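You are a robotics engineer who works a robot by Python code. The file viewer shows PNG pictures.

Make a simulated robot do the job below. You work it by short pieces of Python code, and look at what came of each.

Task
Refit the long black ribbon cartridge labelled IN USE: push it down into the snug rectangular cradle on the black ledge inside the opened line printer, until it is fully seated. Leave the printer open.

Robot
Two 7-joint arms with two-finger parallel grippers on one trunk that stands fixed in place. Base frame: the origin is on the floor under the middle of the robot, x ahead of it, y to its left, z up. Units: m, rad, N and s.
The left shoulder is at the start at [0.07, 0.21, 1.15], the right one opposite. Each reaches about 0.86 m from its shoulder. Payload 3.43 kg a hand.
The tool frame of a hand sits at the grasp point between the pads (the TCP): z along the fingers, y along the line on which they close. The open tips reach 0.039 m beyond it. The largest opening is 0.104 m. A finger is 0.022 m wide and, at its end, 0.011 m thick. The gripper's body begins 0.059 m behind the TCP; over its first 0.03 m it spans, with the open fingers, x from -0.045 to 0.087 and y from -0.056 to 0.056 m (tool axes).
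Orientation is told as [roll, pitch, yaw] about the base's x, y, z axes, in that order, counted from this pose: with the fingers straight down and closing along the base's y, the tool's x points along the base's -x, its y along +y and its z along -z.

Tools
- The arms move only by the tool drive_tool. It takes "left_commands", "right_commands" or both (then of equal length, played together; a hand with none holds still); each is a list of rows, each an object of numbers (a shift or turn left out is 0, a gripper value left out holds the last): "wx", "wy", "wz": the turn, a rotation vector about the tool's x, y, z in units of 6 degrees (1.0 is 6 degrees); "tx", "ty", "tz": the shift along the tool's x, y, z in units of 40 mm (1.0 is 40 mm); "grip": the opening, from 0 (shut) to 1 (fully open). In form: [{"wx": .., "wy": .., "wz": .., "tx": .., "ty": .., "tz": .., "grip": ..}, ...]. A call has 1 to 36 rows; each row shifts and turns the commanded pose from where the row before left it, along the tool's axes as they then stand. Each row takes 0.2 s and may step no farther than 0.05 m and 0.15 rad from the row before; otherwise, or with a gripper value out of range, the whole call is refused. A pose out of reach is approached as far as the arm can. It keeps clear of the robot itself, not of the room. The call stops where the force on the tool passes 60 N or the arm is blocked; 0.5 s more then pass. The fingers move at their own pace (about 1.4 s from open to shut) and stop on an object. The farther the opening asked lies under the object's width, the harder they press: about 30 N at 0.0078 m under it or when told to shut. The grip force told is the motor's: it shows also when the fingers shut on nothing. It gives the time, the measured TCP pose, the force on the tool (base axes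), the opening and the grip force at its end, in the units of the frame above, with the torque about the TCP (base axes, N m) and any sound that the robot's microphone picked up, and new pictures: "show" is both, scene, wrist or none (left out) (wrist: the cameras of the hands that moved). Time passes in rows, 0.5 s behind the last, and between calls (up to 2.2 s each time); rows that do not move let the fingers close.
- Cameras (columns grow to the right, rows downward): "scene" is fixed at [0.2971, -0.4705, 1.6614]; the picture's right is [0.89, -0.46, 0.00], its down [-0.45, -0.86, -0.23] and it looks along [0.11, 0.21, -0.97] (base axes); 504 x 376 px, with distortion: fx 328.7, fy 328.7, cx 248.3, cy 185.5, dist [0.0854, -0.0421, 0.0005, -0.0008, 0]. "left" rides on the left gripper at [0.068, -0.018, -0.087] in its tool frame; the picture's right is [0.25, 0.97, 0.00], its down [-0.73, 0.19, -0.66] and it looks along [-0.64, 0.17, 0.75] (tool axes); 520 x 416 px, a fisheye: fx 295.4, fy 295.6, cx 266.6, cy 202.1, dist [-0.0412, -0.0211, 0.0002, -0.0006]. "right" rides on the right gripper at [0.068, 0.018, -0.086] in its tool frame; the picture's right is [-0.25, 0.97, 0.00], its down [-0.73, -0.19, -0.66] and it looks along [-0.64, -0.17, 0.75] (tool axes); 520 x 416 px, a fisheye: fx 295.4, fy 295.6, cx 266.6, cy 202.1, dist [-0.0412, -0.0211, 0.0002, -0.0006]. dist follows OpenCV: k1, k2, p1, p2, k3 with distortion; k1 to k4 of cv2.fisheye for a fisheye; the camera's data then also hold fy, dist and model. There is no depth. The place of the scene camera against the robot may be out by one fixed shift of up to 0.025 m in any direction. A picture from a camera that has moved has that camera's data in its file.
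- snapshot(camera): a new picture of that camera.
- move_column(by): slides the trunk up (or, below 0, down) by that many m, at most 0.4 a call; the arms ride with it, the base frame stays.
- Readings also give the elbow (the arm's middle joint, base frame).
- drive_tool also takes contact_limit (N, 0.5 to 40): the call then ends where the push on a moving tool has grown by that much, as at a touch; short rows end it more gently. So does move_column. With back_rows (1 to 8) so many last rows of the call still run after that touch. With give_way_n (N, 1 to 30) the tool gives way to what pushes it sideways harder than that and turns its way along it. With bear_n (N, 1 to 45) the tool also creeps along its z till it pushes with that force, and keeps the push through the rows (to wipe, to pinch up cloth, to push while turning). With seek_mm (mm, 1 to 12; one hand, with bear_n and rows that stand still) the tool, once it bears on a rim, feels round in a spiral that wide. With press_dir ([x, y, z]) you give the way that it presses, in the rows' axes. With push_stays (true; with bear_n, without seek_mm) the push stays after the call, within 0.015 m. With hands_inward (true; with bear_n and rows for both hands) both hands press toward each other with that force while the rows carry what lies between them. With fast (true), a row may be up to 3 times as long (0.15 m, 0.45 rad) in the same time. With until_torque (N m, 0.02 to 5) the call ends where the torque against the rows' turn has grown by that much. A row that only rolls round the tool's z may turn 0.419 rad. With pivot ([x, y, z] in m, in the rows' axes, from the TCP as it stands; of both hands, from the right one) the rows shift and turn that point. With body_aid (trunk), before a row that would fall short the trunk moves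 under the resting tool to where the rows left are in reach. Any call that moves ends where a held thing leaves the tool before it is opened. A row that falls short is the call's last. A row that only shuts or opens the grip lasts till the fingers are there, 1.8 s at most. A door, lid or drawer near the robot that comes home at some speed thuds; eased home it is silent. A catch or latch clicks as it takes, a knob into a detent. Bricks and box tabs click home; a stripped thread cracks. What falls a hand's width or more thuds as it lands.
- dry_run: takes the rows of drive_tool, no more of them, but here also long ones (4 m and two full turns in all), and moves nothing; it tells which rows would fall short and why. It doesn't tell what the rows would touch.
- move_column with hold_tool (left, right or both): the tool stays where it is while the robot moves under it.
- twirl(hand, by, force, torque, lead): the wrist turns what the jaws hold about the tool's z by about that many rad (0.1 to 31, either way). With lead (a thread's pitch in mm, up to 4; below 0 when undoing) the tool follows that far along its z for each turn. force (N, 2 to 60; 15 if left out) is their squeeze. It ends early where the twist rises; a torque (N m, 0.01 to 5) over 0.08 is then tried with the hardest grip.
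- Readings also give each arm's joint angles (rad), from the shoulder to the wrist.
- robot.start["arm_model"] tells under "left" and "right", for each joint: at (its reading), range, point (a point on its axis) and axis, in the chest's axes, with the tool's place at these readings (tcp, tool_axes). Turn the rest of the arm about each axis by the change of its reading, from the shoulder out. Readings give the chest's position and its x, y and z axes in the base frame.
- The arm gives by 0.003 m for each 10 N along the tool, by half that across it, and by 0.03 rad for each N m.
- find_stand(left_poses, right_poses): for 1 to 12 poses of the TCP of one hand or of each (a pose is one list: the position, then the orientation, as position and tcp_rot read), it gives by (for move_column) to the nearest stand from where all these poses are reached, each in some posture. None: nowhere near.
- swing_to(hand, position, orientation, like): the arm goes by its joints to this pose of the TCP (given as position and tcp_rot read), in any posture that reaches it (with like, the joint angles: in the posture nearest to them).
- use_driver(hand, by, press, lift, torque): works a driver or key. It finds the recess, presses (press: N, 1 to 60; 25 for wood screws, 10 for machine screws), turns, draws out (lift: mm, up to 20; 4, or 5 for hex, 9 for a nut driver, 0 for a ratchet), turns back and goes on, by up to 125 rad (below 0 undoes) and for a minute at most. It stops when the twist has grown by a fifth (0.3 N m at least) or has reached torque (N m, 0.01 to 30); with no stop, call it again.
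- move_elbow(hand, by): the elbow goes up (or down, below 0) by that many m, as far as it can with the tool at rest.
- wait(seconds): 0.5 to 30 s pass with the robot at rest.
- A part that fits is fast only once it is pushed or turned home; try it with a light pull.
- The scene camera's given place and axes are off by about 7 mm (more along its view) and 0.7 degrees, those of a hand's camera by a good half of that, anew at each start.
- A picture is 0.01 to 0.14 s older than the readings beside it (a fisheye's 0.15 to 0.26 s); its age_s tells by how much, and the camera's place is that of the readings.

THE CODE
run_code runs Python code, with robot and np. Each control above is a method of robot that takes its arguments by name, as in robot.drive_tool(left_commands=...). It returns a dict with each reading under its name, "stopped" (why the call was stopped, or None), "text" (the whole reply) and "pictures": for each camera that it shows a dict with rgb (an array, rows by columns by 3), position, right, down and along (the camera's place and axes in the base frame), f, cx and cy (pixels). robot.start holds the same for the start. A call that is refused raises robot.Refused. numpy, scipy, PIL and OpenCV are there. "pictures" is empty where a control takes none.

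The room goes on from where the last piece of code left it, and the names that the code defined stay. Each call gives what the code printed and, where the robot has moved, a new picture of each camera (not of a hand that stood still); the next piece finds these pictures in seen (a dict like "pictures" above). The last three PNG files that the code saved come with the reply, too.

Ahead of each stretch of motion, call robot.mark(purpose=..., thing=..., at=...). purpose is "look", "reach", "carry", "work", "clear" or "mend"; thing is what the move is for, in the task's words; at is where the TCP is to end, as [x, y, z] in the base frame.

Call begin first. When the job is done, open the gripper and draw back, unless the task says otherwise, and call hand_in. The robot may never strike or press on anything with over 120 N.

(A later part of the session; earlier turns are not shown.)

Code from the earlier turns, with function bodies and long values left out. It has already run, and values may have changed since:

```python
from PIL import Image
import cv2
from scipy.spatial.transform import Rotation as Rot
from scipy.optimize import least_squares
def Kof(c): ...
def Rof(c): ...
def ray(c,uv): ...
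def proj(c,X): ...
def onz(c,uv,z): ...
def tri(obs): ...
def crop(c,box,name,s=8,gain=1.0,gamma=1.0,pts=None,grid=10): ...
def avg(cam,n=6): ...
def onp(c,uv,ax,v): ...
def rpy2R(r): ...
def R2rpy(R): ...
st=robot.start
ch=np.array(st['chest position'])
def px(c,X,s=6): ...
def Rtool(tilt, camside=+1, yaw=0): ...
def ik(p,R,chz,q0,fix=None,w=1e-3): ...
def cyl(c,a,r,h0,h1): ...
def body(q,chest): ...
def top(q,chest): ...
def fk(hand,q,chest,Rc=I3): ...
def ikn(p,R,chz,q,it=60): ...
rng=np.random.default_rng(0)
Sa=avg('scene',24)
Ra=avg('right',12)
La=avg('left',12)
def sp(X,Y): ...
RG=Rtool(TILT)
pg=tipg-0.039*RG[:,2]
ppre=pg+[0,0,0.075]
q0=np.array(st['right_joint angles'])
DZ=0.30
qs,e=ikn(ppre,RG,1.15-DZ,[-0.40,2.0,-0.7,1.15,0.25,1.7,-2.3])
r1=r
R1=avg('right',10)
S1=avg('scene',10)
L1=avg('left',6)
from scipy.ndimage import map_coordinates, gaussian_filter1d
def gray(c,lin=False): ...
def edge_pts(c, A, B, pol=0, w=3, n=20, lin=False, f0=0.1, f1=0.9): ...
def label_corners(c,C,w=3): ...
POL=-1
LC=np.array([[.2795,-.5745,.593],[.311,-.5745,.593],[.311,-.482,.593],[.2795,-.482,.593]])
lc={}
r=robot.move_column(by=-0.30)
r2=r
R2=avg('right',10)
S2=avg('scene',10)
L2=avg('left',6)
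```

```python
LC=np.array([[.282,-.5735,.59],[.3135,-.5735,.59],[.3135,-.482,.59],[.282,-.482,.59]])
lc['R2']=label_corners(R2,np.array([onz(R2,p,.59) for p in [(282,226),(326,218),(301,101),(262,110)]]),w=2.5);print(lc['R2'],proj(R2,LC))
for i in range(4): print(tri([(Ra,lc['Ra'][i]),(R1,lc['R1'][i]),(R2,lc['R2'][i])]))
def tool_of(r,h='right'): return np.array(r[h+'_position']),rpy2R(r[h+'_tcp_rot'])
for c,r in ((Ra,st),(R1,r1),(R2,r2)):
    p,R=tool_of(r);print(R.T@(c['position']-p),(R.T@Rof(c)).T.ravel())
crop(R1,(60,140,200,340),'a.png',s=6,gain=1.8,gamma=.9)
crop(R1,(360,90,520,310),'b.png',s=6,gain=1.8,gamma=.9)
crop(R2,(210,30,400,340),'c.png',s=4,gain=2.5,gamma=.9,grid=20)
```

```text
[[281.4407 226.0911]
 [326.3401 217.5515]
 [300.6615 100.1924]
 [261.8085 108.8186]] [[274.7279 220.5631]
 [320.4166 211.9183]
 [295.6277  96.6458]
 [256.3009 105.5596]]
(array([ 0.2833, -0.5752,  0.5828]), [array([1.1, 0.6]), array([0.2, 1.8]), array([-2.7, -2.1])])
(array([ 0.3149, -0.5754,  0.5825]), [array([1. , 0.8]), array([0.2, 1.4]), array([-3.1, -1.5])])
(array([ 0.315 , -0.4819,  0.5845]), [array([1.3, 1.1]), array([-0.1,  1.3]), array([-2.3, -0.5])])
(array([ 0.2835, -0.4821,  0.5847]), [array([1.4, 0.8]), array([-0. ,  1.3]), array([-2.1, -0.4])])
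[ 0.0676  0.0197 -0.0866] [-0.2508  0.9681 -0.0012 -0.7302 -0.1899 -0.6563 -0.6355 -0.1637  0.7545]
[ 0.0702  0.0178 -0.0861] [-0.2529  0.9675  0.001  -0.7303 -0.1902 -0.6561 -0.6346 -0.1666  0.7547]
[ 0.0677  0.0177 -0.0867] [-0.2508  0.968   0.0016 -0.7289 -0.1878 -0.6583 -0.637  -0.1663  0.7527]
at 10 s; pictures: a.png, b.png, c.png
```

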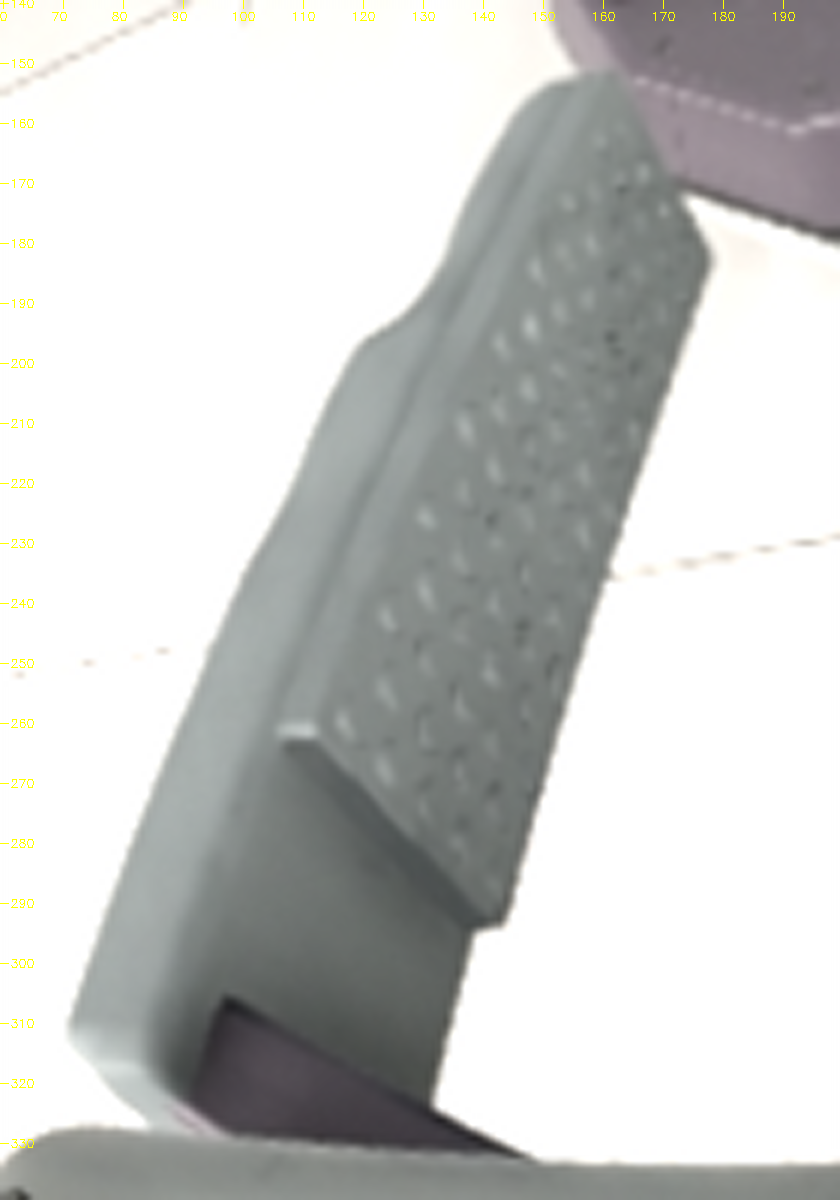

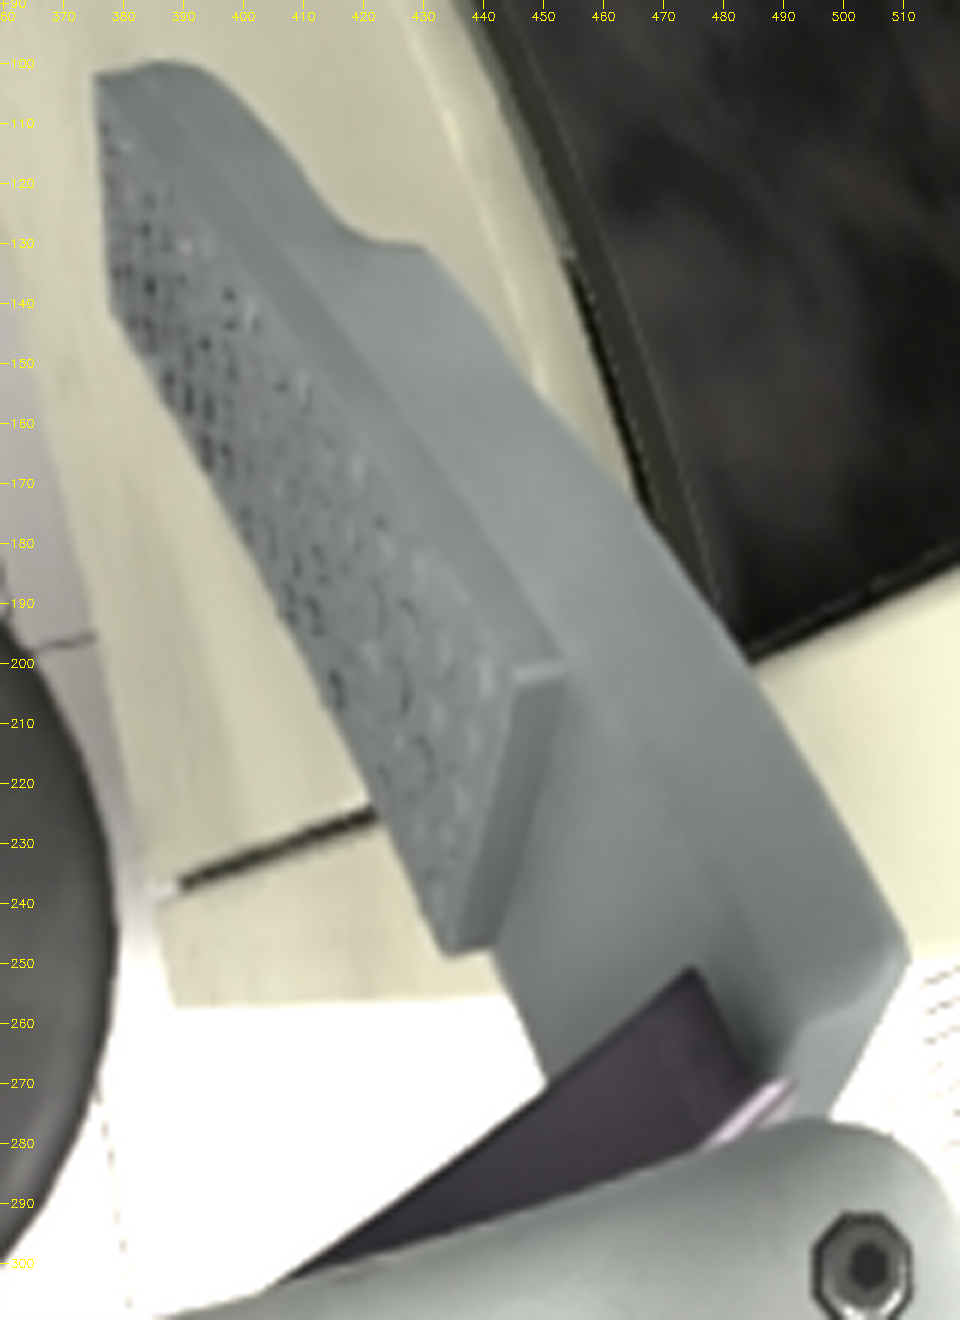

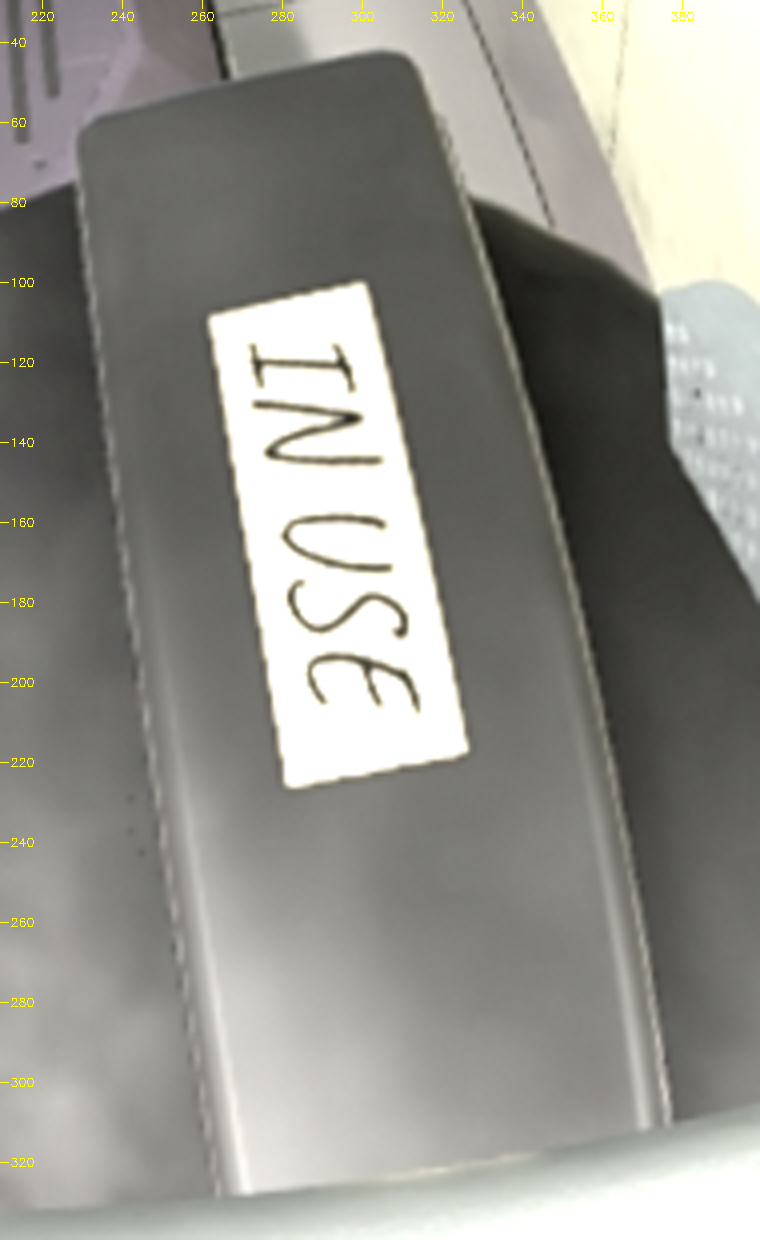

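```python
def ridge_pts(c,A,B,w=4,n=30,sg=-1,thr=0.03):
    g=gray(c);out=[];A=np.array(A,float);B=np.array(B,float)
    for s in np.linspace(0,1,n):
        X=A+(B-A)*s;p,p2=proj(c,[X,X+(B-A)*1e-3]);t=(p2-p)/np.linalg.norm(p2-p);nn=np.array([-t[1],t[0]])
        if not(6<p[0]<g.shape[1]-7 and 6<p[1]<g.shape[0]-7): continue
        o=np.arange(-w-3,w+3.01,.1);P_=p+o[:,None]*nn
        v=np.mean([map_coordinates(g,[(P_+k*t)[:,1],(P_+k*t)[:,0]],order=1) for k in (-2,-1,0,1,2)],0)
        v=gaussian_filter1d(v,4)*sg
        sc=np.minimum(v-np.roll(v,22),v-np.roll(v,-22))-np.abs(np.roll(v,28)-np.roll(v,-28));sc[np.abs(o)>w]=-1
        i=sc.argmax()
        if sc[i]>thr:
            i=i-8+v[i-8:i+9].argmax();out.append(P_[i])
    return np.array(out).reshape(-1,2)
def rays(c,uv):
    p=np.array(uv,float).reshape(-1,1,2)
    if c['model']=='fisheye': n=cv2.fisheye.undistortPoints(p,Kof(c),np.array(c['dist'],float))[:,0]
    else: n=cv2.undistortPoints(p,Kof(c),np.array(c['dist'],float))[:,0]
    d=np.c_[n,np.ones(len(n))];return d/np.linalg.norm(d,axis=1)[:,None]
def ransac(c,e,tol=0.4):
    if len(e)<6: return e[:0]
    D=rays(c,e);best=None
    for k in range(100):
        i,j=rng.choice(len(e),2,replace=False);n=np.cross(D[i],D[j]);n/=np.linalg.norm(n)+1e-12;m=np.abs(D@n)*c['f']<tol
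        if best is None or m.sum()>best.sum(): best=m
    return e[best] if best.sum()>=6 else e[:0]
print(onz(Sa,(219.3,135.3),0),onz(Sa,(273.5,237.5),0),onz(Ra,(435.5,42.3),0),onz(Ra,(283.5,60.3),0),onz(R1,(325.5,66.5),0),onz(La,(309,69.5),0),onz(La,(430,117),0),onz(S1,(161,294),0))
for c in (La,L1,L2): print(c['position'],c['along'],c['right'])
```

```text
[0.4731 0.2023 0.    ] [ 0.4702 -0.4114  0.    ] [0.4718 0.2091 0.    ] [ 0.4731 -0.4056  0.    ] [0.4852 0.2217 0.    ] [0.4865 0.2045 0.    ] [0.4926 0.8135 0.    ] [-0.1309 -0.3939  0.    ]
[ 0.2408 -0.0324  1.1179] [ 0.6347  0.1686 -0.7542] [-0.2529  0.9675  0.0035]
[ 0.241  -0.0321  1.1177] [ 0.6339  0.1693 -0.7547] [-0.2529  0.9675  0.0047]
[ 0.2392 -0.0337  0.8192] [ 0.6343  0.167  -0.7548] [-0.2526  0.9676  0.0018]
at 10 s; pictures: none, as the robot has not moved
```

```python
V={'Ra':(Ra,'right',st),'R1':(R1,'right',r1),'R2':(R2,'right',r2),'La':(La,'left',st),'L2':(L2,'left',r2),'Sa':(Sa,'scene',None),'S1':(S1,'scene',None),'S2':(S2,'scene',None)}
FL=[]
for n,(c,k,r) in V.items():
    for ax in (0,1):
        for i in range(-2,3):
            if ax==0: A=[.477+.61*i,-1.6,0];B=[.477+.61*i,1.3,0]
            else: A=[-.9,.207+.61*i,0];B=[.52,.207+.61*i,0]
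            if ax==0 and i>0: continue
            e=ransac(c,ridge_pts(c,A,B,w=5,n=80 if ax==0 else 50))
            if len(e)>=7: FL.append((n,ax,i,rays(c,e),e));print(n,ax,i,len(e),end='; ')
def blob(c,uv,rad):
    g=gray(c);x,y=int(round(uv[0])),int(round(uv[1]));s=g[y-rad:y+rad+1,x-rad:x+rad+1];lo,hi=np.percentile(s,20),s[rad,rad]
    w=np.clip((s-lo)/(hi-lo)*2-.5,0,1);yy,xx=np.mgrid[y-rad:y+rad+1,x-rad:x+rad+1];w=w*(np.hypot(xx-x,yy-y)<=rad);return np.array([(w*xx).sum(),(w*yy).sum()])/w.sum()
PT={f'l{i}':[(n,lc[n][i],.4) for n in lc] for i in range(4)}
PT['knob']=[('Ra',blob(Ra,(121.2,93),10),.6),('R1',blob(R1,(326.7,305.5),11),.6),('S1',blob(S1,(280.4,332),7),.6)]
PT['NL']=[('Sa',(249,77),.8),('La',(245.5,204.5),.8)]
PT['NR']=[('Sa',(302.5,170.5),.8),('Ra',(383.7,226.5),.8)]
PT['FLi']=[('La',(229,244),.8),('Ra',(513.8,227.5),.8)]
PT['gap']=[('Sa',(260,134),.8),('Ra',(468.7,166.3),1),('La',(156.3,148),1)]
PN=list(PT);X0=np.array([tri([(V[n][0],uv) for n,uv,s in PT[k]])[0] for k in PN])
pad_uv=np.array([(162,151),(178.3,182.5),(112,262),(143.5,293.7),(375,101.5),(377.5,141),(445.3,202.3),(434,249.5)])
MP=np.mean([tool_of(r)[1].T@(c['position']-tool_of(r)[0]) for c,r in ((Ra,st),(R1,r1),(R2,r2))],0)
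MR=Rot.from_matrix([tool_of(r)[1].T@Rof(c) for c,r in ((Ra,st),(R1,r1),(R2,r2))]).mean().as_matrix()
MP=np.array([0.0682,0.0182,-0.0864])
def mk(c,p,R):
    d=dict(c);d['position']=p;d['right'],d['down'],d['along']=R.T;return d
def adj(c,m):
    R=Rof(c);return mk(c,c['position']+R@m[:3],R@Rot.from_rotvec(m[3:]).as_matrix())
def fuse(c,r):
    p,R=tool_of(r);return mk(c,(c['position']+p+R@MP)/2,Rot.from_matrix([Rof(c),R@MR]).mean().as_matrix())
V0={n:(fuse(c,r) if k=='right' else c) for n,(c,k,r) in V.items()}
HN=[n for n in V if V[n][1]!='scene']
def unpack(x):
    M={'right':x[0:6],'left':x[6:12],'scene':x[12:18]};fl=x[18:22];pd=x[22:25];N=x[25:25+6*len(HN)].reshape(-1,6);X=x[25+6*len(HN):].reshape(-1,3)
    C={n:adj(V0[n],M[V[n][1]]+(N[HN.index(n)] if n in HN else 0)) for n in V}
    return M,fl,pd,N,X,C
def lineres(c,D,A,d):
    nn=np.cross(np.array(A)-c['position'],d);nn/=np.linalg.norm(nn);return D@(Rof(c).T@nn)*c['f']
def padpts(pd,hw=.052): return np.array([[sx*pd[0],sy*hw,z] for sy in (-1,1) for z in (pd[1],pd[2]) for sx in (1,-1)])
def res(x,show=False):
    M,fl,pd,N,X,C=unpack(x);r=[];Rz=Rot.from_euler('z',fl[2]).as_matrix()
    for n,ax,i,D,e in FL:
        A=np.array([fl[0],fl[1],0])+Rz[:,ax]*fl[3]*i;v=lineres(C[n],D,A,Rz[:,1-ax]);r.append(v/.5)
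        if show: print(n,ax,i,np.round([v.mean(),v.std()],2),end='; ')
    for k,Xk in zip(PN,X):
        for n,uv,s in PT[k]:
            v=proj(C[n],Xk)[0]-uv;r.append(v/s)
            if show: print(k,n,np.round(v,1),end='; ')
    v=proj(adj(mk(Ra,MP,MR),M['right']),padpts(pd))-pad_uv;r.append(v.ravel()/.8)
    if show: print('pads',v.round(1).tolist())
    r+=[M['right']/([.003]*3+[.006]*3),M['left']/([.003]*3+[.006]*3),M['scene']/([.015]*3+[.012]*3),(N/([.0006]*3+[.0012]*3)).ravel(),[(pd[1]-.039)/.001]]
    return np.concatenate(r)
x0=np.concatenate([np.zeros(18),[.477,.207,0,.61],[.011,.039,-.01],np.zeros(6*len(HN)),X0.ravel()])
s=least_squares(res,x0,loss='soft_l1',x_scale=.002);res(s.x,True)
M,fl,pd,N,X,C=unpack(s.x);print(M,fl,pd,N,dict(zip(PN,X)),sep='\n')
```

```text
Ra 0 -1 11; Ra 0 0 29; Ra 1 0 8; R1 0 -2 9; R1 0 -1 11; R1 0 0 24; R1 1 -1 13; R1 1 0 20; R2 0 -2 23; R2 0 0 10; R2 1 -1 17; R2 1 0 19; La 0 0 47; La 1 -1 7; La 1 0 11; L2 0 0 56; L2 1 -1 7; L2 1 0 10; Sa 0 -1 11; Sa 0 0 43; Sa 1 -1 7; Sa 1 0 8; S1 0 -2 10; S1 0 -1 18; S1 0 0 42; S1 1 -1 20; S1 1 0 8; S2 0 -2 10; S2 0 0 27; S2 1 -1 27; S2 1 0 13; Ra 0 -1 [0.09 0.13]; Ra 0 0 [-0.03  0.14]; Ra 1 0 [0.04 0.06]; R1 0 -2 [-0.06  0.09]; R1 0 -1 [-0.08  0.19]; R1 0 0 [0.08 0.07]; R1 1 -1 [-0.08  0.1 ]; R1 1 0 [0.06 0.05]; R2 0 -2 [-0.01  0.16]; R2 0 0 [-0.05  0.05]; R2 1 -1 [0.04 0.37]; R2 1 0 [-0.01  0.08]; La 0 0 [0.01 0.1 ]; La 1 -1 [-0.03  0.12]; La 1 0 [-0.05  0.07]; L2 0 0 [-0.01  0.1 ]; L2 1 -1 [0.08 0.05]; L2 1 0 [0.01 0.06]; Sa 0 -1 [0.01 0.06]; Sa 0 0 [0.   0.06]; Sa 1 -1 [-0.49  1.19]; Sa 1 0 [-0.33  0.96]; S1 0 -2 [-0.    0.05]; S1 0 -1 [-0.01  0.05]; S1 0 0 [0.01 0.06]; S1 1 -1 [0.01 0.05]; S1 1 0 [-0.11  0.4 ]; S2 0 -2 [-0.    0.05]; S2 0 0 [-0.    0.07]; S2 1 -1 [-0.    0.05]; S2 1 0 [0.07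 0.11]; l0 Ra [ 0.1 -0. ]; l0 R1 [0.4 0.1]; l0 S1 [0. 0.]; l0 R2 [-0.1 -0. ]; l1 Ra [-0.1 -0. ]; l1 R1 [ 0.1 -0.3]; l1 S1 [ 0. -0.]; l1 R2 [-0.   0.1]; l2 Ra [-0.  -0.2]; l2 R1 [-0.   0.2]; l2 S1 [ 0.  -0.1]; l2 R2 [ 0.1 -0.1]; l3 Ra [-0.1 -0.1]; l3 R1 [0.3 0.1]; l3 S1 [-0.1 -0.1]; l3 R2 [-0. -0.]; knob Ra [-0.1 -0.1]; knob R1 [ 0.1 -0.1]; knob S1 [0.1 0.1]; NL Sa [-0.   0.1]; NL La [0. 0.]; NR Sa [0.2 0.3]; NR Ra [ 0.2 -0. ]; FLi La [-0.1  0.4]; FLi Ra [-0.  -0.4]; gap Sa [-0.5  0.2]; gap Ra [-0.3  0.9]; gap La [ 0.3 -0.2]; pads [[-0.1, -0.2], [0.4, 0.1], [-0.2, -0.4], [0.2, 0.9], [-0.2, 0.3], [0.1, -0.7], [-0.3, 0.3], [-0.3, -0.3]]
{'right': array([-0.0016, -0.0017,  0.004 , -0.009 ,  0.0001,  0.0021]), 'left': array([ 0.0014, -0.0001,  0.0023,  0.0017,  0.0018, -0.0055]), 'scene': array([-0.0036,  0.0085,  0.0125,  0.0073,  0.0072, -0.0037])}
[ 0.4827  0.1981 -0.0024  0.6092]
[ 0.0104  0.0376 -0.0307]
[[-0.     -0.0003 -0.0005  0.0004 -0.0007  0.0007]
 [ 0.0016  0.0003  0.0001 -0.0007  0.0005 -0.0006]
 [-0.0001 -0.0002 -0.0001  0.      0.0003  0.    ]
 [-0.0002 -0.0001 -0.0001  0.0008 -0.0011 -0.0011]
 [ 0.0003  0.0001  0.0002 -0.0007  0.0013  0.0008]]
{'l0': array([ 0.2841, -0.5766,  0.5884]), 'l1': array([ 0.3147, -0.5767,  0.5886]), 'l2': array([ 0.3148, -0.4857,  0.5881]), 'l3': array([ 0.2843, -0.4859,  0.5884]), 'knob': array([ 0.2988, -0.6819,  0.5946]), 'NL': array([0.5577, 0.0178, 0.7553]), 'NR': array([ 0.5561, -0.3131,  0.7557]), 'FLi': array([0.6637, 0.0084, 0.7549]), 'gap': array([ 0.5086, -0.1458,  0.7173])}
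at 10 s; pictures: none, as the robot has not moved
```

```python
def prof(c,A,B,dirv,rng_,n=40,step=.0002):
    g=gray(c);o=np.arange(rng_[0],rng_[1],step);S=np.linspace(np.array(A,float),np.array(B,float),n)
    Pp=proj(c,(S[None]+o[:,None,None]*np.array(dirv,float)).reshape(-1,3))
    return o,map_coordinates(g,[Pp[:,1],Pp[:,0]],order=3,mode='nearest').reshape(len(o),n).mean(1)
def edges(o,v,thr=.15):
    d=gaussian_filter1d(v,1.5,order=1);a=np.abs(d);i=[k for k in range(2,len(o)-2) if a[k]>=a[k-1] and a[k]>a[k+1] and a[k]>thr*a.max()]
    return [(round(float(o[k]),4),round(float(d[k]*1e3),1)) for k in i]
zt=.5865
for n in ('R2','R1','Ra','S1'):
    for y0,y1 in ((-.47,-.44),(-.55,-.5),(-.62,-.58),(-.69,-.65)):
        if n=='R2' and y0<-.65: continue
        print(n,'x',y0,edges(*prof(C[n],[0,y0,zt],[0,y1,zt],[1,0,0],(.245,.355))))
    print(n,'y+',edges(*prof(C[n],[.285,0,zt],[.325,0,zt],[0,1,0],(-.44,-.41))))
    if n in('Ra','S1'): print(n,'y-',edges(*prof(C[n],[.285,0,zt],[.325,0,zt],[0,1,0],(-.735,-.70))))
print('La z',edges(*prof(C['La'],[.285,-.4235,0],[.325,-.4235,0],[0,0,1],(.52,.61)),thr=.05))
print('Ra z',edges(*prof(C['Ra'],[.28,-.4235,0],[.30,-.4235,0],[0,0,1],(.45,.65)),thr=.05))
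```

```text
R2 x -0.47 [(0.2606, 12.5), (0.2622, -7.3), (0.3376, 14.4), (0.3398, 7.7), (0.353, -16.2), (0.3544, 12.2)]
R2 x -0.55 [(0.2606, 10.6), (0.284, 53.2), (0.2898, -15.2), (0.2922, 8.1), (0.3086, 16.1), (0.3148, -48.6), (0.3376, 10.4), (0.339, -21.2)]
R2 x -0.62 [(0.2606, 8.0), (0.2618, -3.2), (0.2634, 6.0), (0.2652, 8.5), (0.267, -4.3), (0.3332, 5.7), (0.3352, -6.7), (0.3376, 7.8), (0.3388, -17.0)]
R2 y+ [(-0.4248, 8.9)]
R1 x -0.47 [(0.2594, 4.8), (0.2642, 2.2), (0.2676, -0.8), (0.3352, -2.9), (0.338, 3.7), (0.344, 1.8), (0.3542, 2.8)]
R1 x -0.55 [(0.2838, 31.9), (0.2894, -10.7), (0.3086, 10.8), (0.3148, -33.7), (0.3396, -5.9)]
R1 x -0.62 [(0.2634, 6.9), (0.2672, -2.7), (0.3322, 2.1), (0.3358, -5.9), (0.3394, -5.1), (0.3492, 1.4)]
R1 x -0.69 [(0.2632, 7.6), (0.267, -3.7), (0.2886, 7.8), (0.3088, -9.2), (0.3324, 3.6), (0.3354, -7.8), (0.3394, -6.3), (0.3518, 3.1), (0.354, 3.2)]
R1 y+ [(-0.4278, -3.4), (-0.4238, 17.4)]
Ra x -0.47 [(0.257, 5.5), (0.2596, -3.1), (0.263, 7.5), (0.2676, -5.7), (0.3326, 1.3), (0.3356, -3.9), (0.339, -8.1), (0.3428, 2.4), (0.345, 2.3), (0.3494, 2.0)]
Ra x -0.55 [(0.264, 8.7), (0.2672, -7.1), (0.2846, 38.0), (0.2904, -14.6), (0.2934, 6.6), (0.3092, 13.1), (0.3154, -36.5)]
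Ra x -0.62 [(0.2564, 5.6), (0.259, -4.6), (0.2638, 9.8), (0.2672, -6.7), (0.332, 3.7), (0.3352, -6.5), (0.3378, -5.6)]
Ra x -0.69 [(0.2562, 5.1), (0.2588, -3.8), (0.2634, 9.9), (0.267, -5.9), (0.2898, 7.3), (0.3112, -8.2), (0.3318, 3.7), (0.3346, -5.5), (0.3376, 2.4), (0.34, -1.8), (0.344, 3.5), (0.3478, 3.2), (0.3498, 3.4), (0.3538, 2.3)]
Ra y+ [(-0.427, -3.7), (-0.4252, -4.0), (-0.4218, 8.5), (-0.4164, 4.7), (-0.4134, 4.5)]
Ra y- [(-0.718, -24.6)]
S1 x -0.47 [(0.2636, 5.7), (0.2678, -3.1), (0.3318, 0.9), (0.3362, -4.4), (0.3398, -5.1), (0.3448, 1.9), (0.3508, 2.0)]
S1 x -0.55 [(0.2632, 7.5), (0.2844, 34.3), (0.2892, -14.7), (0.2938, 5.4), (0.3094, 13.6), (0.3144, -33.9), (0.3362, -5.6)]
S1 x -0.62 [(0.263, 8.9), (0.2676, -4.1), (0.3318, 2.1), (0.336, -5.9)]
S1 x -0.69 [(0.263, 9.9), (0.2674, -4.9), (0.2836, -1.6), (0.289, 10.1), (0.309, -9.1), (0.3318, 3.3), (0.3358, -7.0), (0.352, 4.1)]
S1 y+ [(-0.4272, -4.6), (-0.4228, 1.4), (-0.4198, -1.2), (-0.4154, 1.3), (-0.4116, 1.3)]
S1 y- [(-0.7208, -2.9), (-0.7158, 3.0), (-0.7104, 0.5), (-0.7016, -0.5)]
La z [(0.5206, -4.9), (0.548, -0.6), (0.5556, -1.2), (0.5618, 7.1), (0.5676, -3.6), (0.5728, 0.5), (0.5776, -0.5), (0.5928, 4.5)]
Ra z [(0.4624, 0.2), (0.5566, -0.1), (0.6488, 0.2)]
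at 10 s; pictures: none, as the robot has not moved
```

```python
def rows_from(dps,R,grips=None,drots=None):
    rows=[];R=R.copy()
    for i,d in enumerate(dps):
        t=R.T@np.array(d,float)/0.04;row=dict(tx=float(t[0]),ty=float(t[1]),tz=float(t[2]))
        if drots is not None:
            w=R.T@np.array(drots[i],float);row.update(zip(('wx','wy','wz'),map(float,w/np.radians(6))));R=R@Rot.from_rotvec(w).as_matrix()
        if grips is not None: row['grip']=float(grips if np.isscalar(grips) else grips[i])
        rows.append(row)
    return rows
def ease(n):
    s=np.linspace(0,1,n+1);return np.diff(.5-.5*np.cos(np.pi*s))
def brief(r):
    print({k:r[k] for k in r if k.startswith('right') or k in('stopped','time','chest position')})
    print([l for l in r['text'].split('\n') if not l.startswith(('left','right','chest','trunk','time'))])
def pose(r,c=None):
    p,R=tool_of(r)
    if c is None: return p,R
    f=fuse(c,r);R=Rof(f)@MR.T;return f['position']-R@MP,R
def rcam(c,r): return adj(fuse(c,r),M['right'])
p,R=pose(r2,R2);print(p,R2rpy(R))
tgt=np.array([0.2995,-0.594,0.618])
robot.mark(purpose='reach',thing='ribbon cartridge labelled IN USE',at=[0.2995,-0.594,0.602])
r=robot.drive_tool(right_commands=rows_from(np.outer(ease(6),tgt-p),R,grips=0.85));brief(r);r3=r
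R3=avg('right',10)
crop(R3,(60,30,520,340),'a.png',s=3,gain=2,gamma=.9,grid=20)
```

```text
[ 0.2944 -0.5774  0.6797] [-0.0023  0.9382 -1.5734]
{'stopped': None, 'time': 12.0, 'right_position': [0.2996, -0.5944, 0.6162], 'right_tcp_rot': [-0.001, 0.945, -1.573], 'right_contact_force': [-0.4, -0.4, -1.3], 'right_torque': [0.0, 0.01, -0.01], 'right_grip_width': 0.0882, 'right_finger_force': 0.1, 'right_joint angles': [-0.696, 1.831, -0.429, 0.993, 0.382, 1.703, -2.278], 'right_elbow': [0.1409, -0.5548, 0.8919], "right joints allow a turn about the tool's z of": [6.283, -1.222], 'chest position': [0.0019, -0.0016, 0.8501]}
[]
at 12 s; pictures: scene, right, a.png
```

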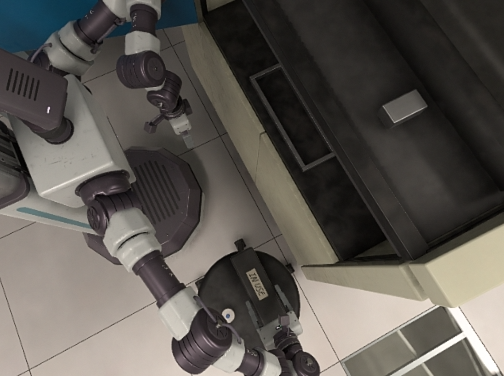

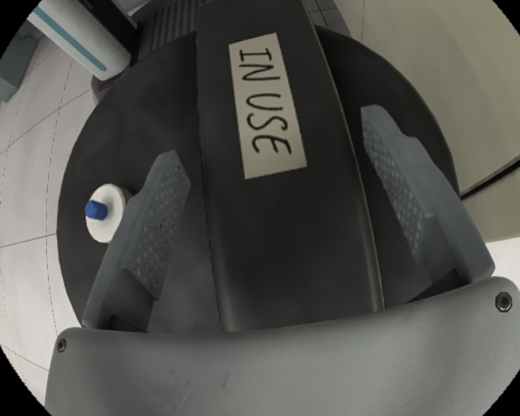

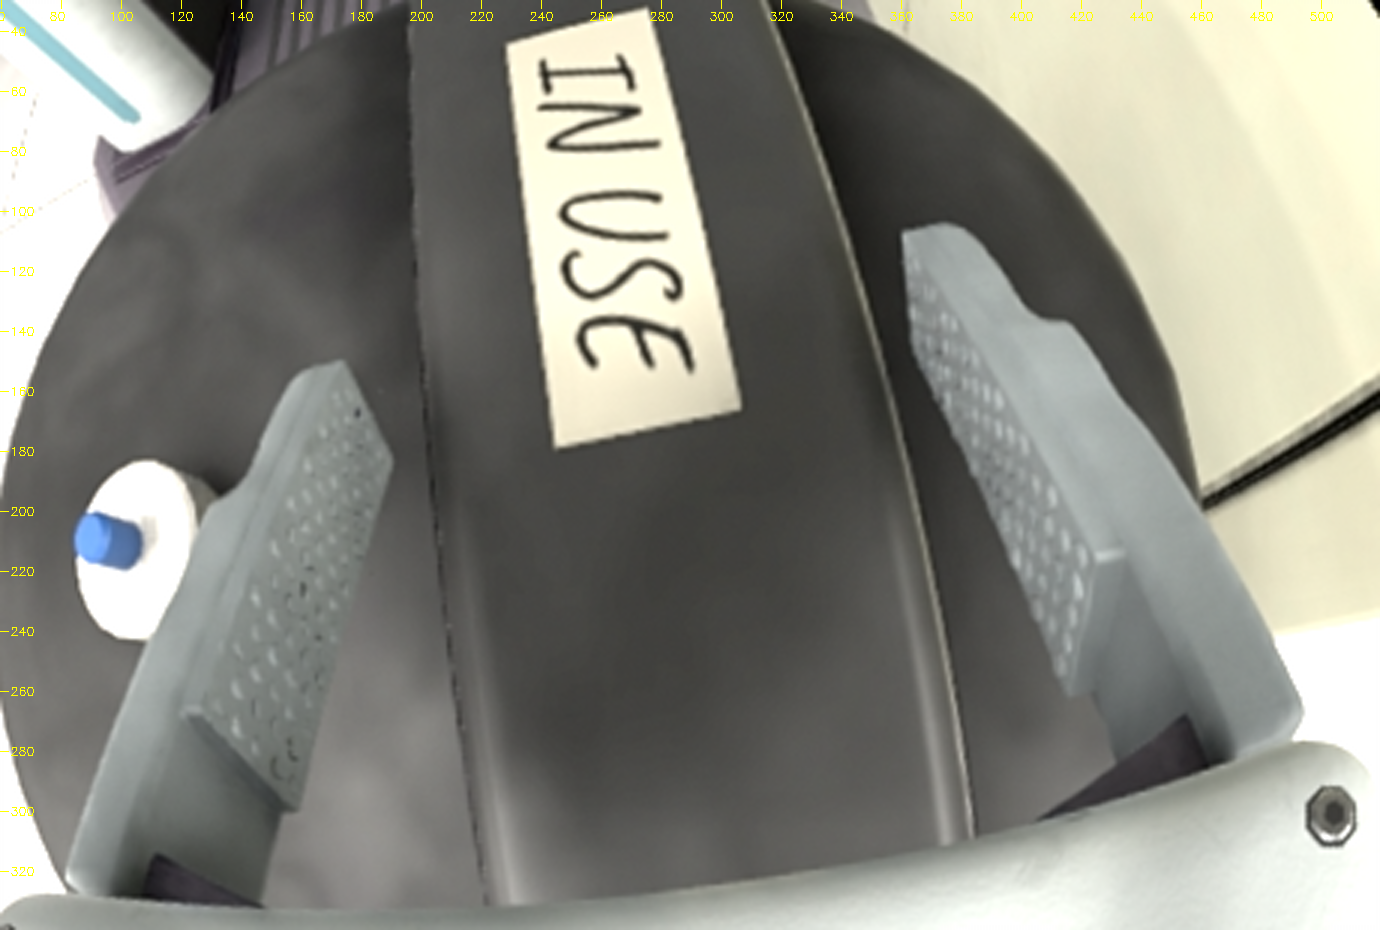

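```python
CT=adj(mk(Ra,MP,MR),M['right'])  # camera in the tool frame
uv=np.array([(174.3,149.7),(190.7,183.5),(127.5,266),(159.3,299.8),(360,106.5),(363.7,146),(425,214),(416,262)])
f=lambda x:(proj(CT,padpts(pd+[0,x[1],x[1]],x[0]))-uv).ravel()
s_=least_squares(f,[.044,0]);print('half width, tip extension',s_.x,np.abs(s_.fun).max())
lc['R3']=label_corners(R3,np.array([onz(R3,p,.59) for p in [(244.5,179),(306.5,166),(275,32),(228,44)]]),w=2.5)
LAB=np.array([[-.0153,-.0054,0],[.0153,-.0054,0],[.0153,.0854,0],[-.0153,.0854,0]])
c3=rcam(R3,r3)
def labpose(c,uv,x0,level=False):
    def f(x): return np.concatenate([(proj(c,x[:3]+Rot.from_rotvec(x[3:]).apply(LAB))-uv).ravel(),x[3:5]*(1e4 if level else 0)])
    s=least_squares(f,np.concatenate([x0,[0,0,0]]));return s.x,np.abs(s.fun).max()
print(labpose(c3,lc['R3'],[.3,-.57,.588],True),labpose(c3,lc['R3'],[.3,-.57,.588]))
p,R=pose(r3,R3);print(p,R2rpy(R));print(p+padpts(pd+[0,s_.x[1],s_.x[1]],s_.x[0])@R.T)
```

```text
half width, tip extension [ 0.0441 -0.0027] 1.1465748196646643
(array([ 0.299 , -0.5705,  0.5875,  0.    , -0.    , -0.004 ]), np.float64(0.23495444943611687)) (array([ 0.2989, -0.5702,  0.5866,  0.008 , -0.0029, -0.005 ]), np.float64(0.022878481161569653))
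[ 0.2993 -0.5936  0.6165] [-0.0028  0.9447 -1.575 ]
[[ 0.2553 -0.5591  0.6045]
 [ 0.2552 -0.5713  0.5876]
 [ 0.2552 -0.6144  0.6445]
 [ 0.2552 -0.6266  0.6276]
 [ 0.3435 -0.5593  0.6044]
 [ 0.3435 -0.5715  0.5875]
 [ 0.3435 -0.6146  0.6444]
 [ 0.3434 -0.6268  0.6275]]
at 12 s; pictures: none, as the robot has not moved
```

```python
d=np.array([-0.0002,0.007,-0.0198])
r=robot.drive_tool(right_commands=rows_from(np.outer(np.ones(4)/4,d),R),contact_limit=6);brief(r)
if r['stopped'] is None:
    r=robot.drive_tool(right_commands=[{'grip':0.0}]);brief(r)
r4=r;R4=avg('right',10)
```

```text
{'stopped': None, 'time': 13.4, 'right_position': [0.2993, -0.5881, 0.5971], 'right_tcp_rot': [-0.003, 0.942, -1.572], 'right_contact_force': [-0.2, 0.5, -0.3], 'right_torque': [0.01, -0.01, 0.0], 'right_grip_width': 0.0882, 'right_finger_force': 0.0, 'right_joint angles': [-0.801, 1.822, -0.361, 1.004, 0.389, 1.66, -2.297], 'right_elbow': [0.1463, -0.5557, 0.8863], "right joints allow a turn about the tool's z of": [6.283, -1.047], 'chest position': [0.0019, -0.0016, 0.8501]}
[]
{'stopped': None, 'time': 14.7, 'right_position': [0.2997, -0.5882, 0.5973], 'right_tcp_rot': [-0.006, 0.944, -1.576], 'right_contact_force': [-0.6, -0.6, 2.1], 'right_mean force': [-0.09, -0.14, 0.82], 'right_torque': [-0.48, -0.01, -0.05], 'right_grip_width': 0.0801, 'right_finger_force': 29.2, 'right_joint angles': [-0.812, 1.822, -0.347, 0.998, 0.384, 1.665, -2.297], 'right_elbow': [0.1456, -0.5555, 0.8842], "right joints allow a turn about the tool's z of": [6.283, -1.047], 'chest position': [0.0018, -0.0014, 0.8501]}
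[]
at 15 s; pictures: scene, right
```

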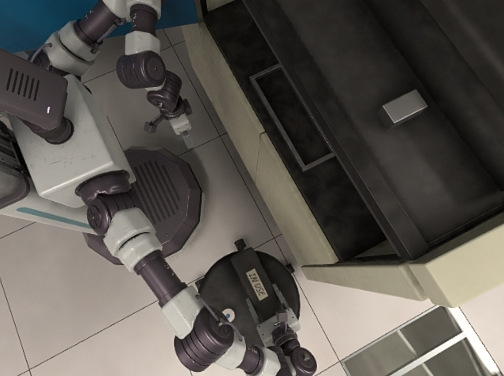

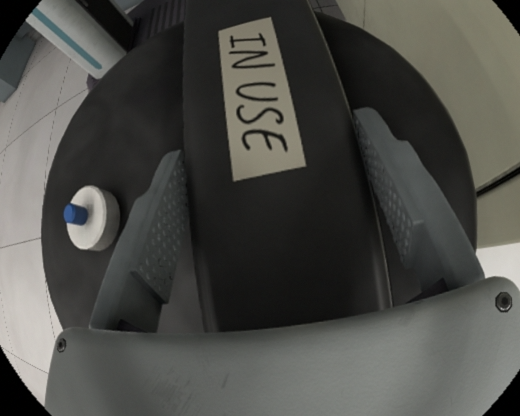

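```python
def lab_in(c,guess):
    return label_corners(c,np.array([c['position']+.15*ray(c,p) for p in guess]),w=3)
lc['R4']=lab_in(R4,[(233,181),(306,166),(271,17),(218,30)]);c4=rcam(R4,r4)
print(lc['R4'],labpose(c4,lc['R4'],[.3,-.57,.588]),labpose(c4,lc['R4'],[.3,-.57,.588],True))
crop(R4,(140,130,260,340),'a.png',s=5,gain=3,gamma=.9,grid=20)
crop(R4,(320,90,440,320),'b.png',s=5,gain=3,gamma=.9,grid=20)
rr=robot.snapshot(camera='right');print(rr['text'])
```

```text
[[232.8349 181.0074]
 [305.7776 165.6095]
 [270.3692  16.2513]
 [217.9109  30.5372]] (array([ 0.2987, -0.571 ,  0.5878,  0.0075, -0.0037, -0.0037]), np.float64(0.14453899396033876)) (array([ 0.2988, -0.5713,  0.5885,  0.    , -0.    , -0.0026]), np.float64(0.26992771935655924))
taken
at 15 s; pictures: a.png, b.png
```

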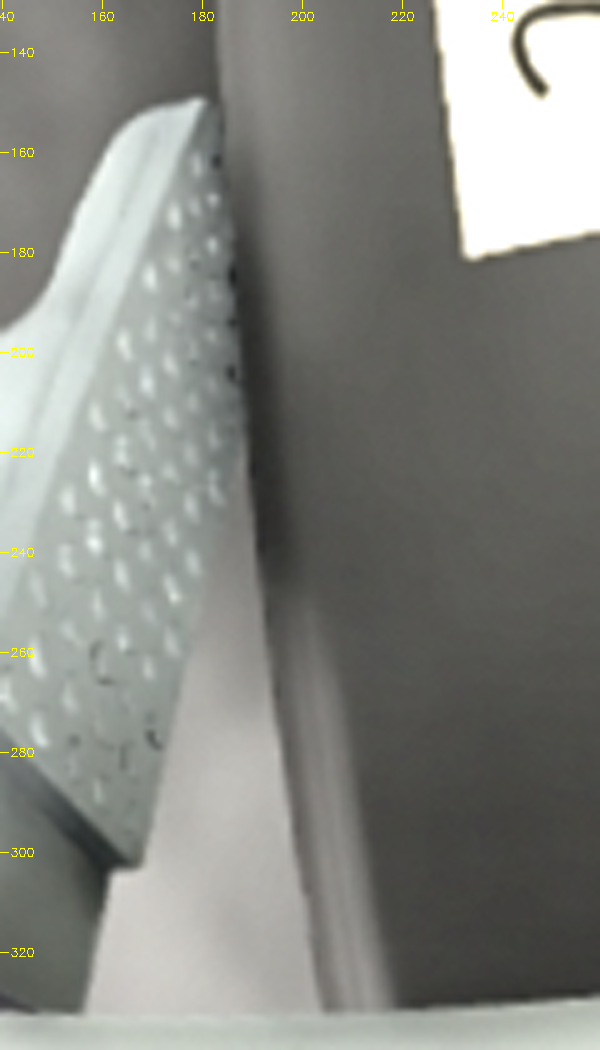

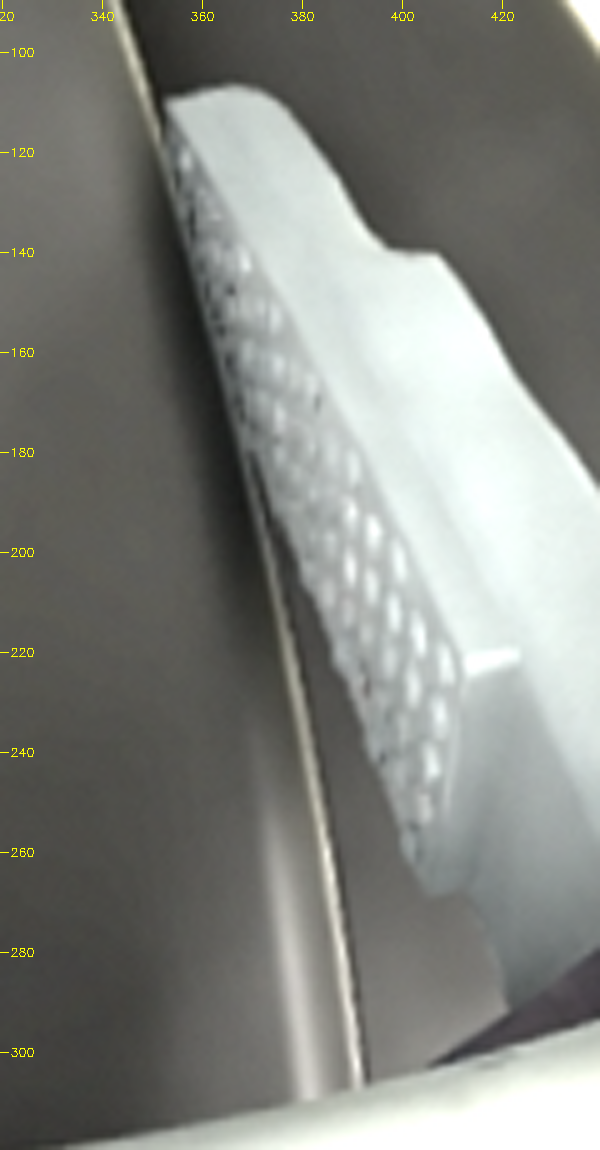

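```python
print('bottle tip',tri([(C['R1'],(248.5,253)),(C['S1'],(227.3,315.5)),(c3,(91,209.5)),(c4,(69.5,213)),(C['Ra'],(153.5,5.7))]))
crop(R4,(50,170,140,260),'a.png',s=10,gain=1.5,gamma=.9)
print(onz(C['S1'],(220.5,315.5),.565)-onz(C['S1'],(234.7,315.5),.565))
for x in (.198,.2,.202): print(x,onp(c4,(106.5,214),0,x),onp(c4,(120,213),0,x))
p4,Rt4=pose(r4,R4)
def camat(p,R): return mk(Ra,p+R@CT['position'],R@Rof(CT))
def rect(cx,cy,hx,hy,z,yaw=0): return np.array([cx,cy,z])+Rot.from_euler('z',yaw).apply([[-hx,-hy,0],[hx,-hy,0],[hx,hy,0],[-hx,hy,0]])
def draw(im,c,Q,col,s=1,off=(0,0)):
    for i in range(4):
        pp=(proj(c,np.linspace(Q[i],Q[(i+1)%4],30))-off+.5)*s-.5;cv2.polylines(im,[np.round(pp*16).astype(np.int32)],False,col,1,cv2.LINE_AA,4)
ims=[]
for p_ in ([.43,-.29,.84],[.46,-.24,.84],[.49,-.2,.835],[.53,-.175,.83],[.57,-.165,.83],[.617,-.165,.82]):
    im=np.clip(R4['rgb']*1.5,0,255).astype(np.uint8).copy();draw(im,camat(np.array(p_),Rt4),rect(.616,-.1477,.059,.1655,.755),(255,0,0));draw(im,camat(np.array(p_),Rt4),rect(.616,-.1477,.047,.1535,.755),(0,255,0));ims.append(im)
Image.fromarray(np.vstack([np.hstack(ims[:3]),np.hstack(ims[3:])])).save('b.png')
```

```text
bottle tip (array([ 0.1797, -0.5713,  0.5866]), [array([-0.1, -0.6]), array([0.1, 0.4]), array([-0.1, -0.1]), array([0.5, 0.2]), array([-0., -0.])])
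[-0.0383  0.0202  0.    ]
0.198 [ 0.198  -0.5723  0.5712] [ 0.198  -0.5694  0.5578]
0.2 [ 0.2    -0.5731  0.5734] [ 0.2    -0.5702  0.5602]
0.202 [ 0.202  -0.5738  0.5756] [ 0.202  -0.5709  0.5627]
at 15 s; pictures: a.png, b.png
```

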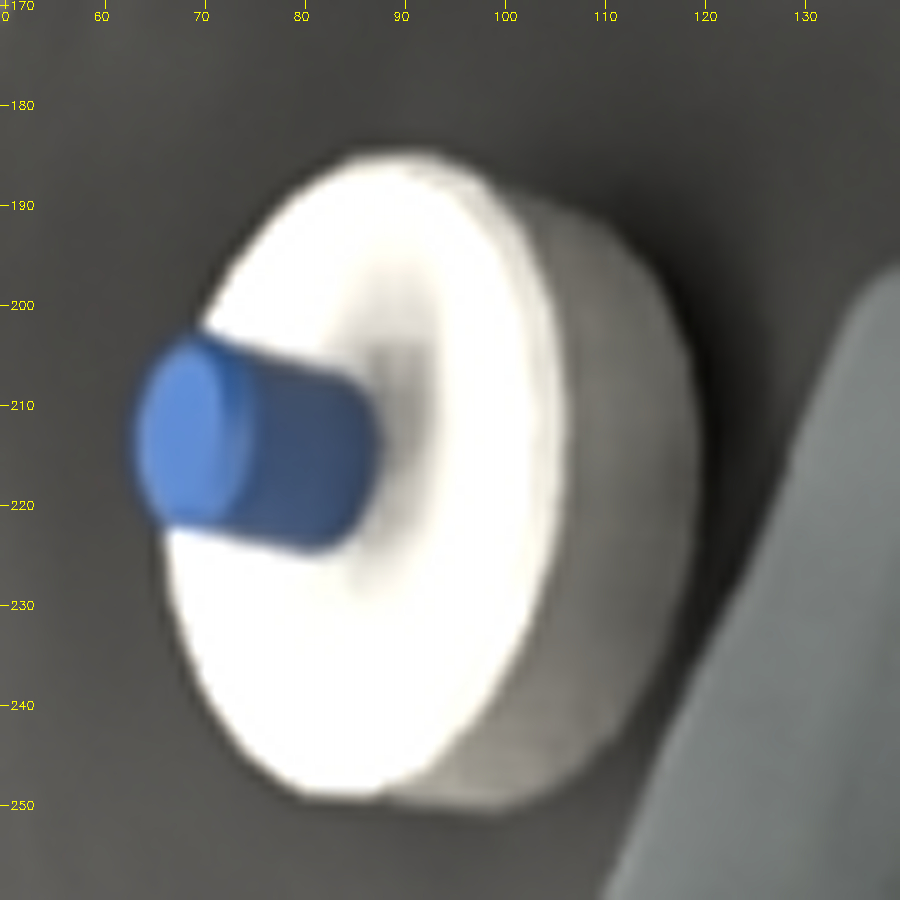

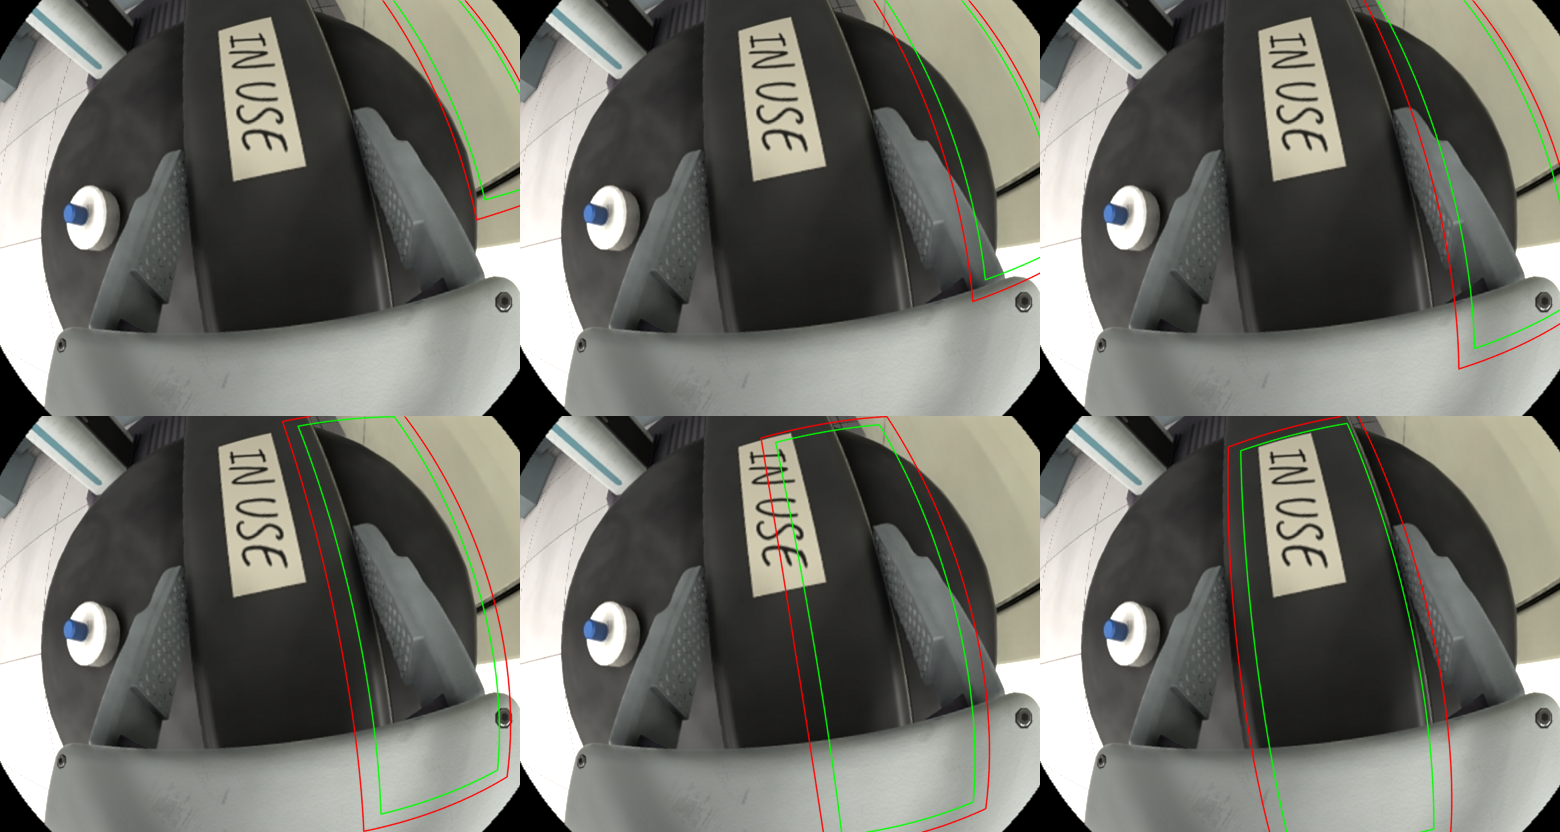

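```python
def bez(Pts,n):
    s=np.concatenate([[0],np.cumsum(ease(n))])[:,None];Pts=np.array(Pts,float)
    return (1-s)**3*Pts[0]+3*s*(1-s)**2*Pts[1]+3*s*s*(1-s)*Pts[2]+s**3*Pts[3]
path=bez([p4,p4+[0,0,.12],[.36,-.42,.82],[.44,-.28,.82]],18)
rows=rows_from(np.diff(path,axis=0),Rt4);print(np.linalg.norm(np.diff(path,axis=0),axis=1).max())
dr=robot.dry_run(right_commands=rows);print(dr['text'])
```

```text
0.04048600186331082
every row is in reach
at 15 s; pictures: scene
```

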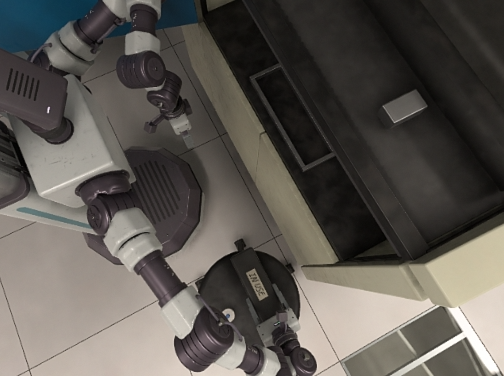

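```python
robot.mark(purpose='carry',thing='ribbon cartridge labelled IN USE to the cradle',at=[0.616,-0.165,0.79])
r=robot.drive_tool(right_commands=rows);brief(r);r5=r
R5=avg('right',16);S5=avg('scene',16);L5=avg('left',4)
crop(R5,(330,0,520,260),'a.png',s=5,gain=2.5,gamma=.8,grid=10)
crop(S5,(150,40,350,280),'b.png',s=5,gain=2,gamma=.8,grid=10)
```

```text
{'stopped': None, 'time': 18.7, 'right_position': [0.4391, -0.2786, 0.8209], 'right_tcp_rot': [-0.005, 0.944, -1.577], 'right_contact_force': [0.3, 0.2, -2.1], 'right_torque': [-0.05, -0.02, -0.03], 'right_grip_width': 0.0801, 'right_finger_force': 29.9, 'right_joint angles': [-0.3, 2.265, -0.04, 1.859, 0.206, 1.103, -1.655], 'right_elbow': [0.165, -0.4834, 1.0577], "right joints allow a turn about the tool's z of": [5.061, -1.571], 'chest position': [0.0026, -0.0009, 0.8508]}
[]
at 19 s; pictures: scene, right, a.png, b.png
```

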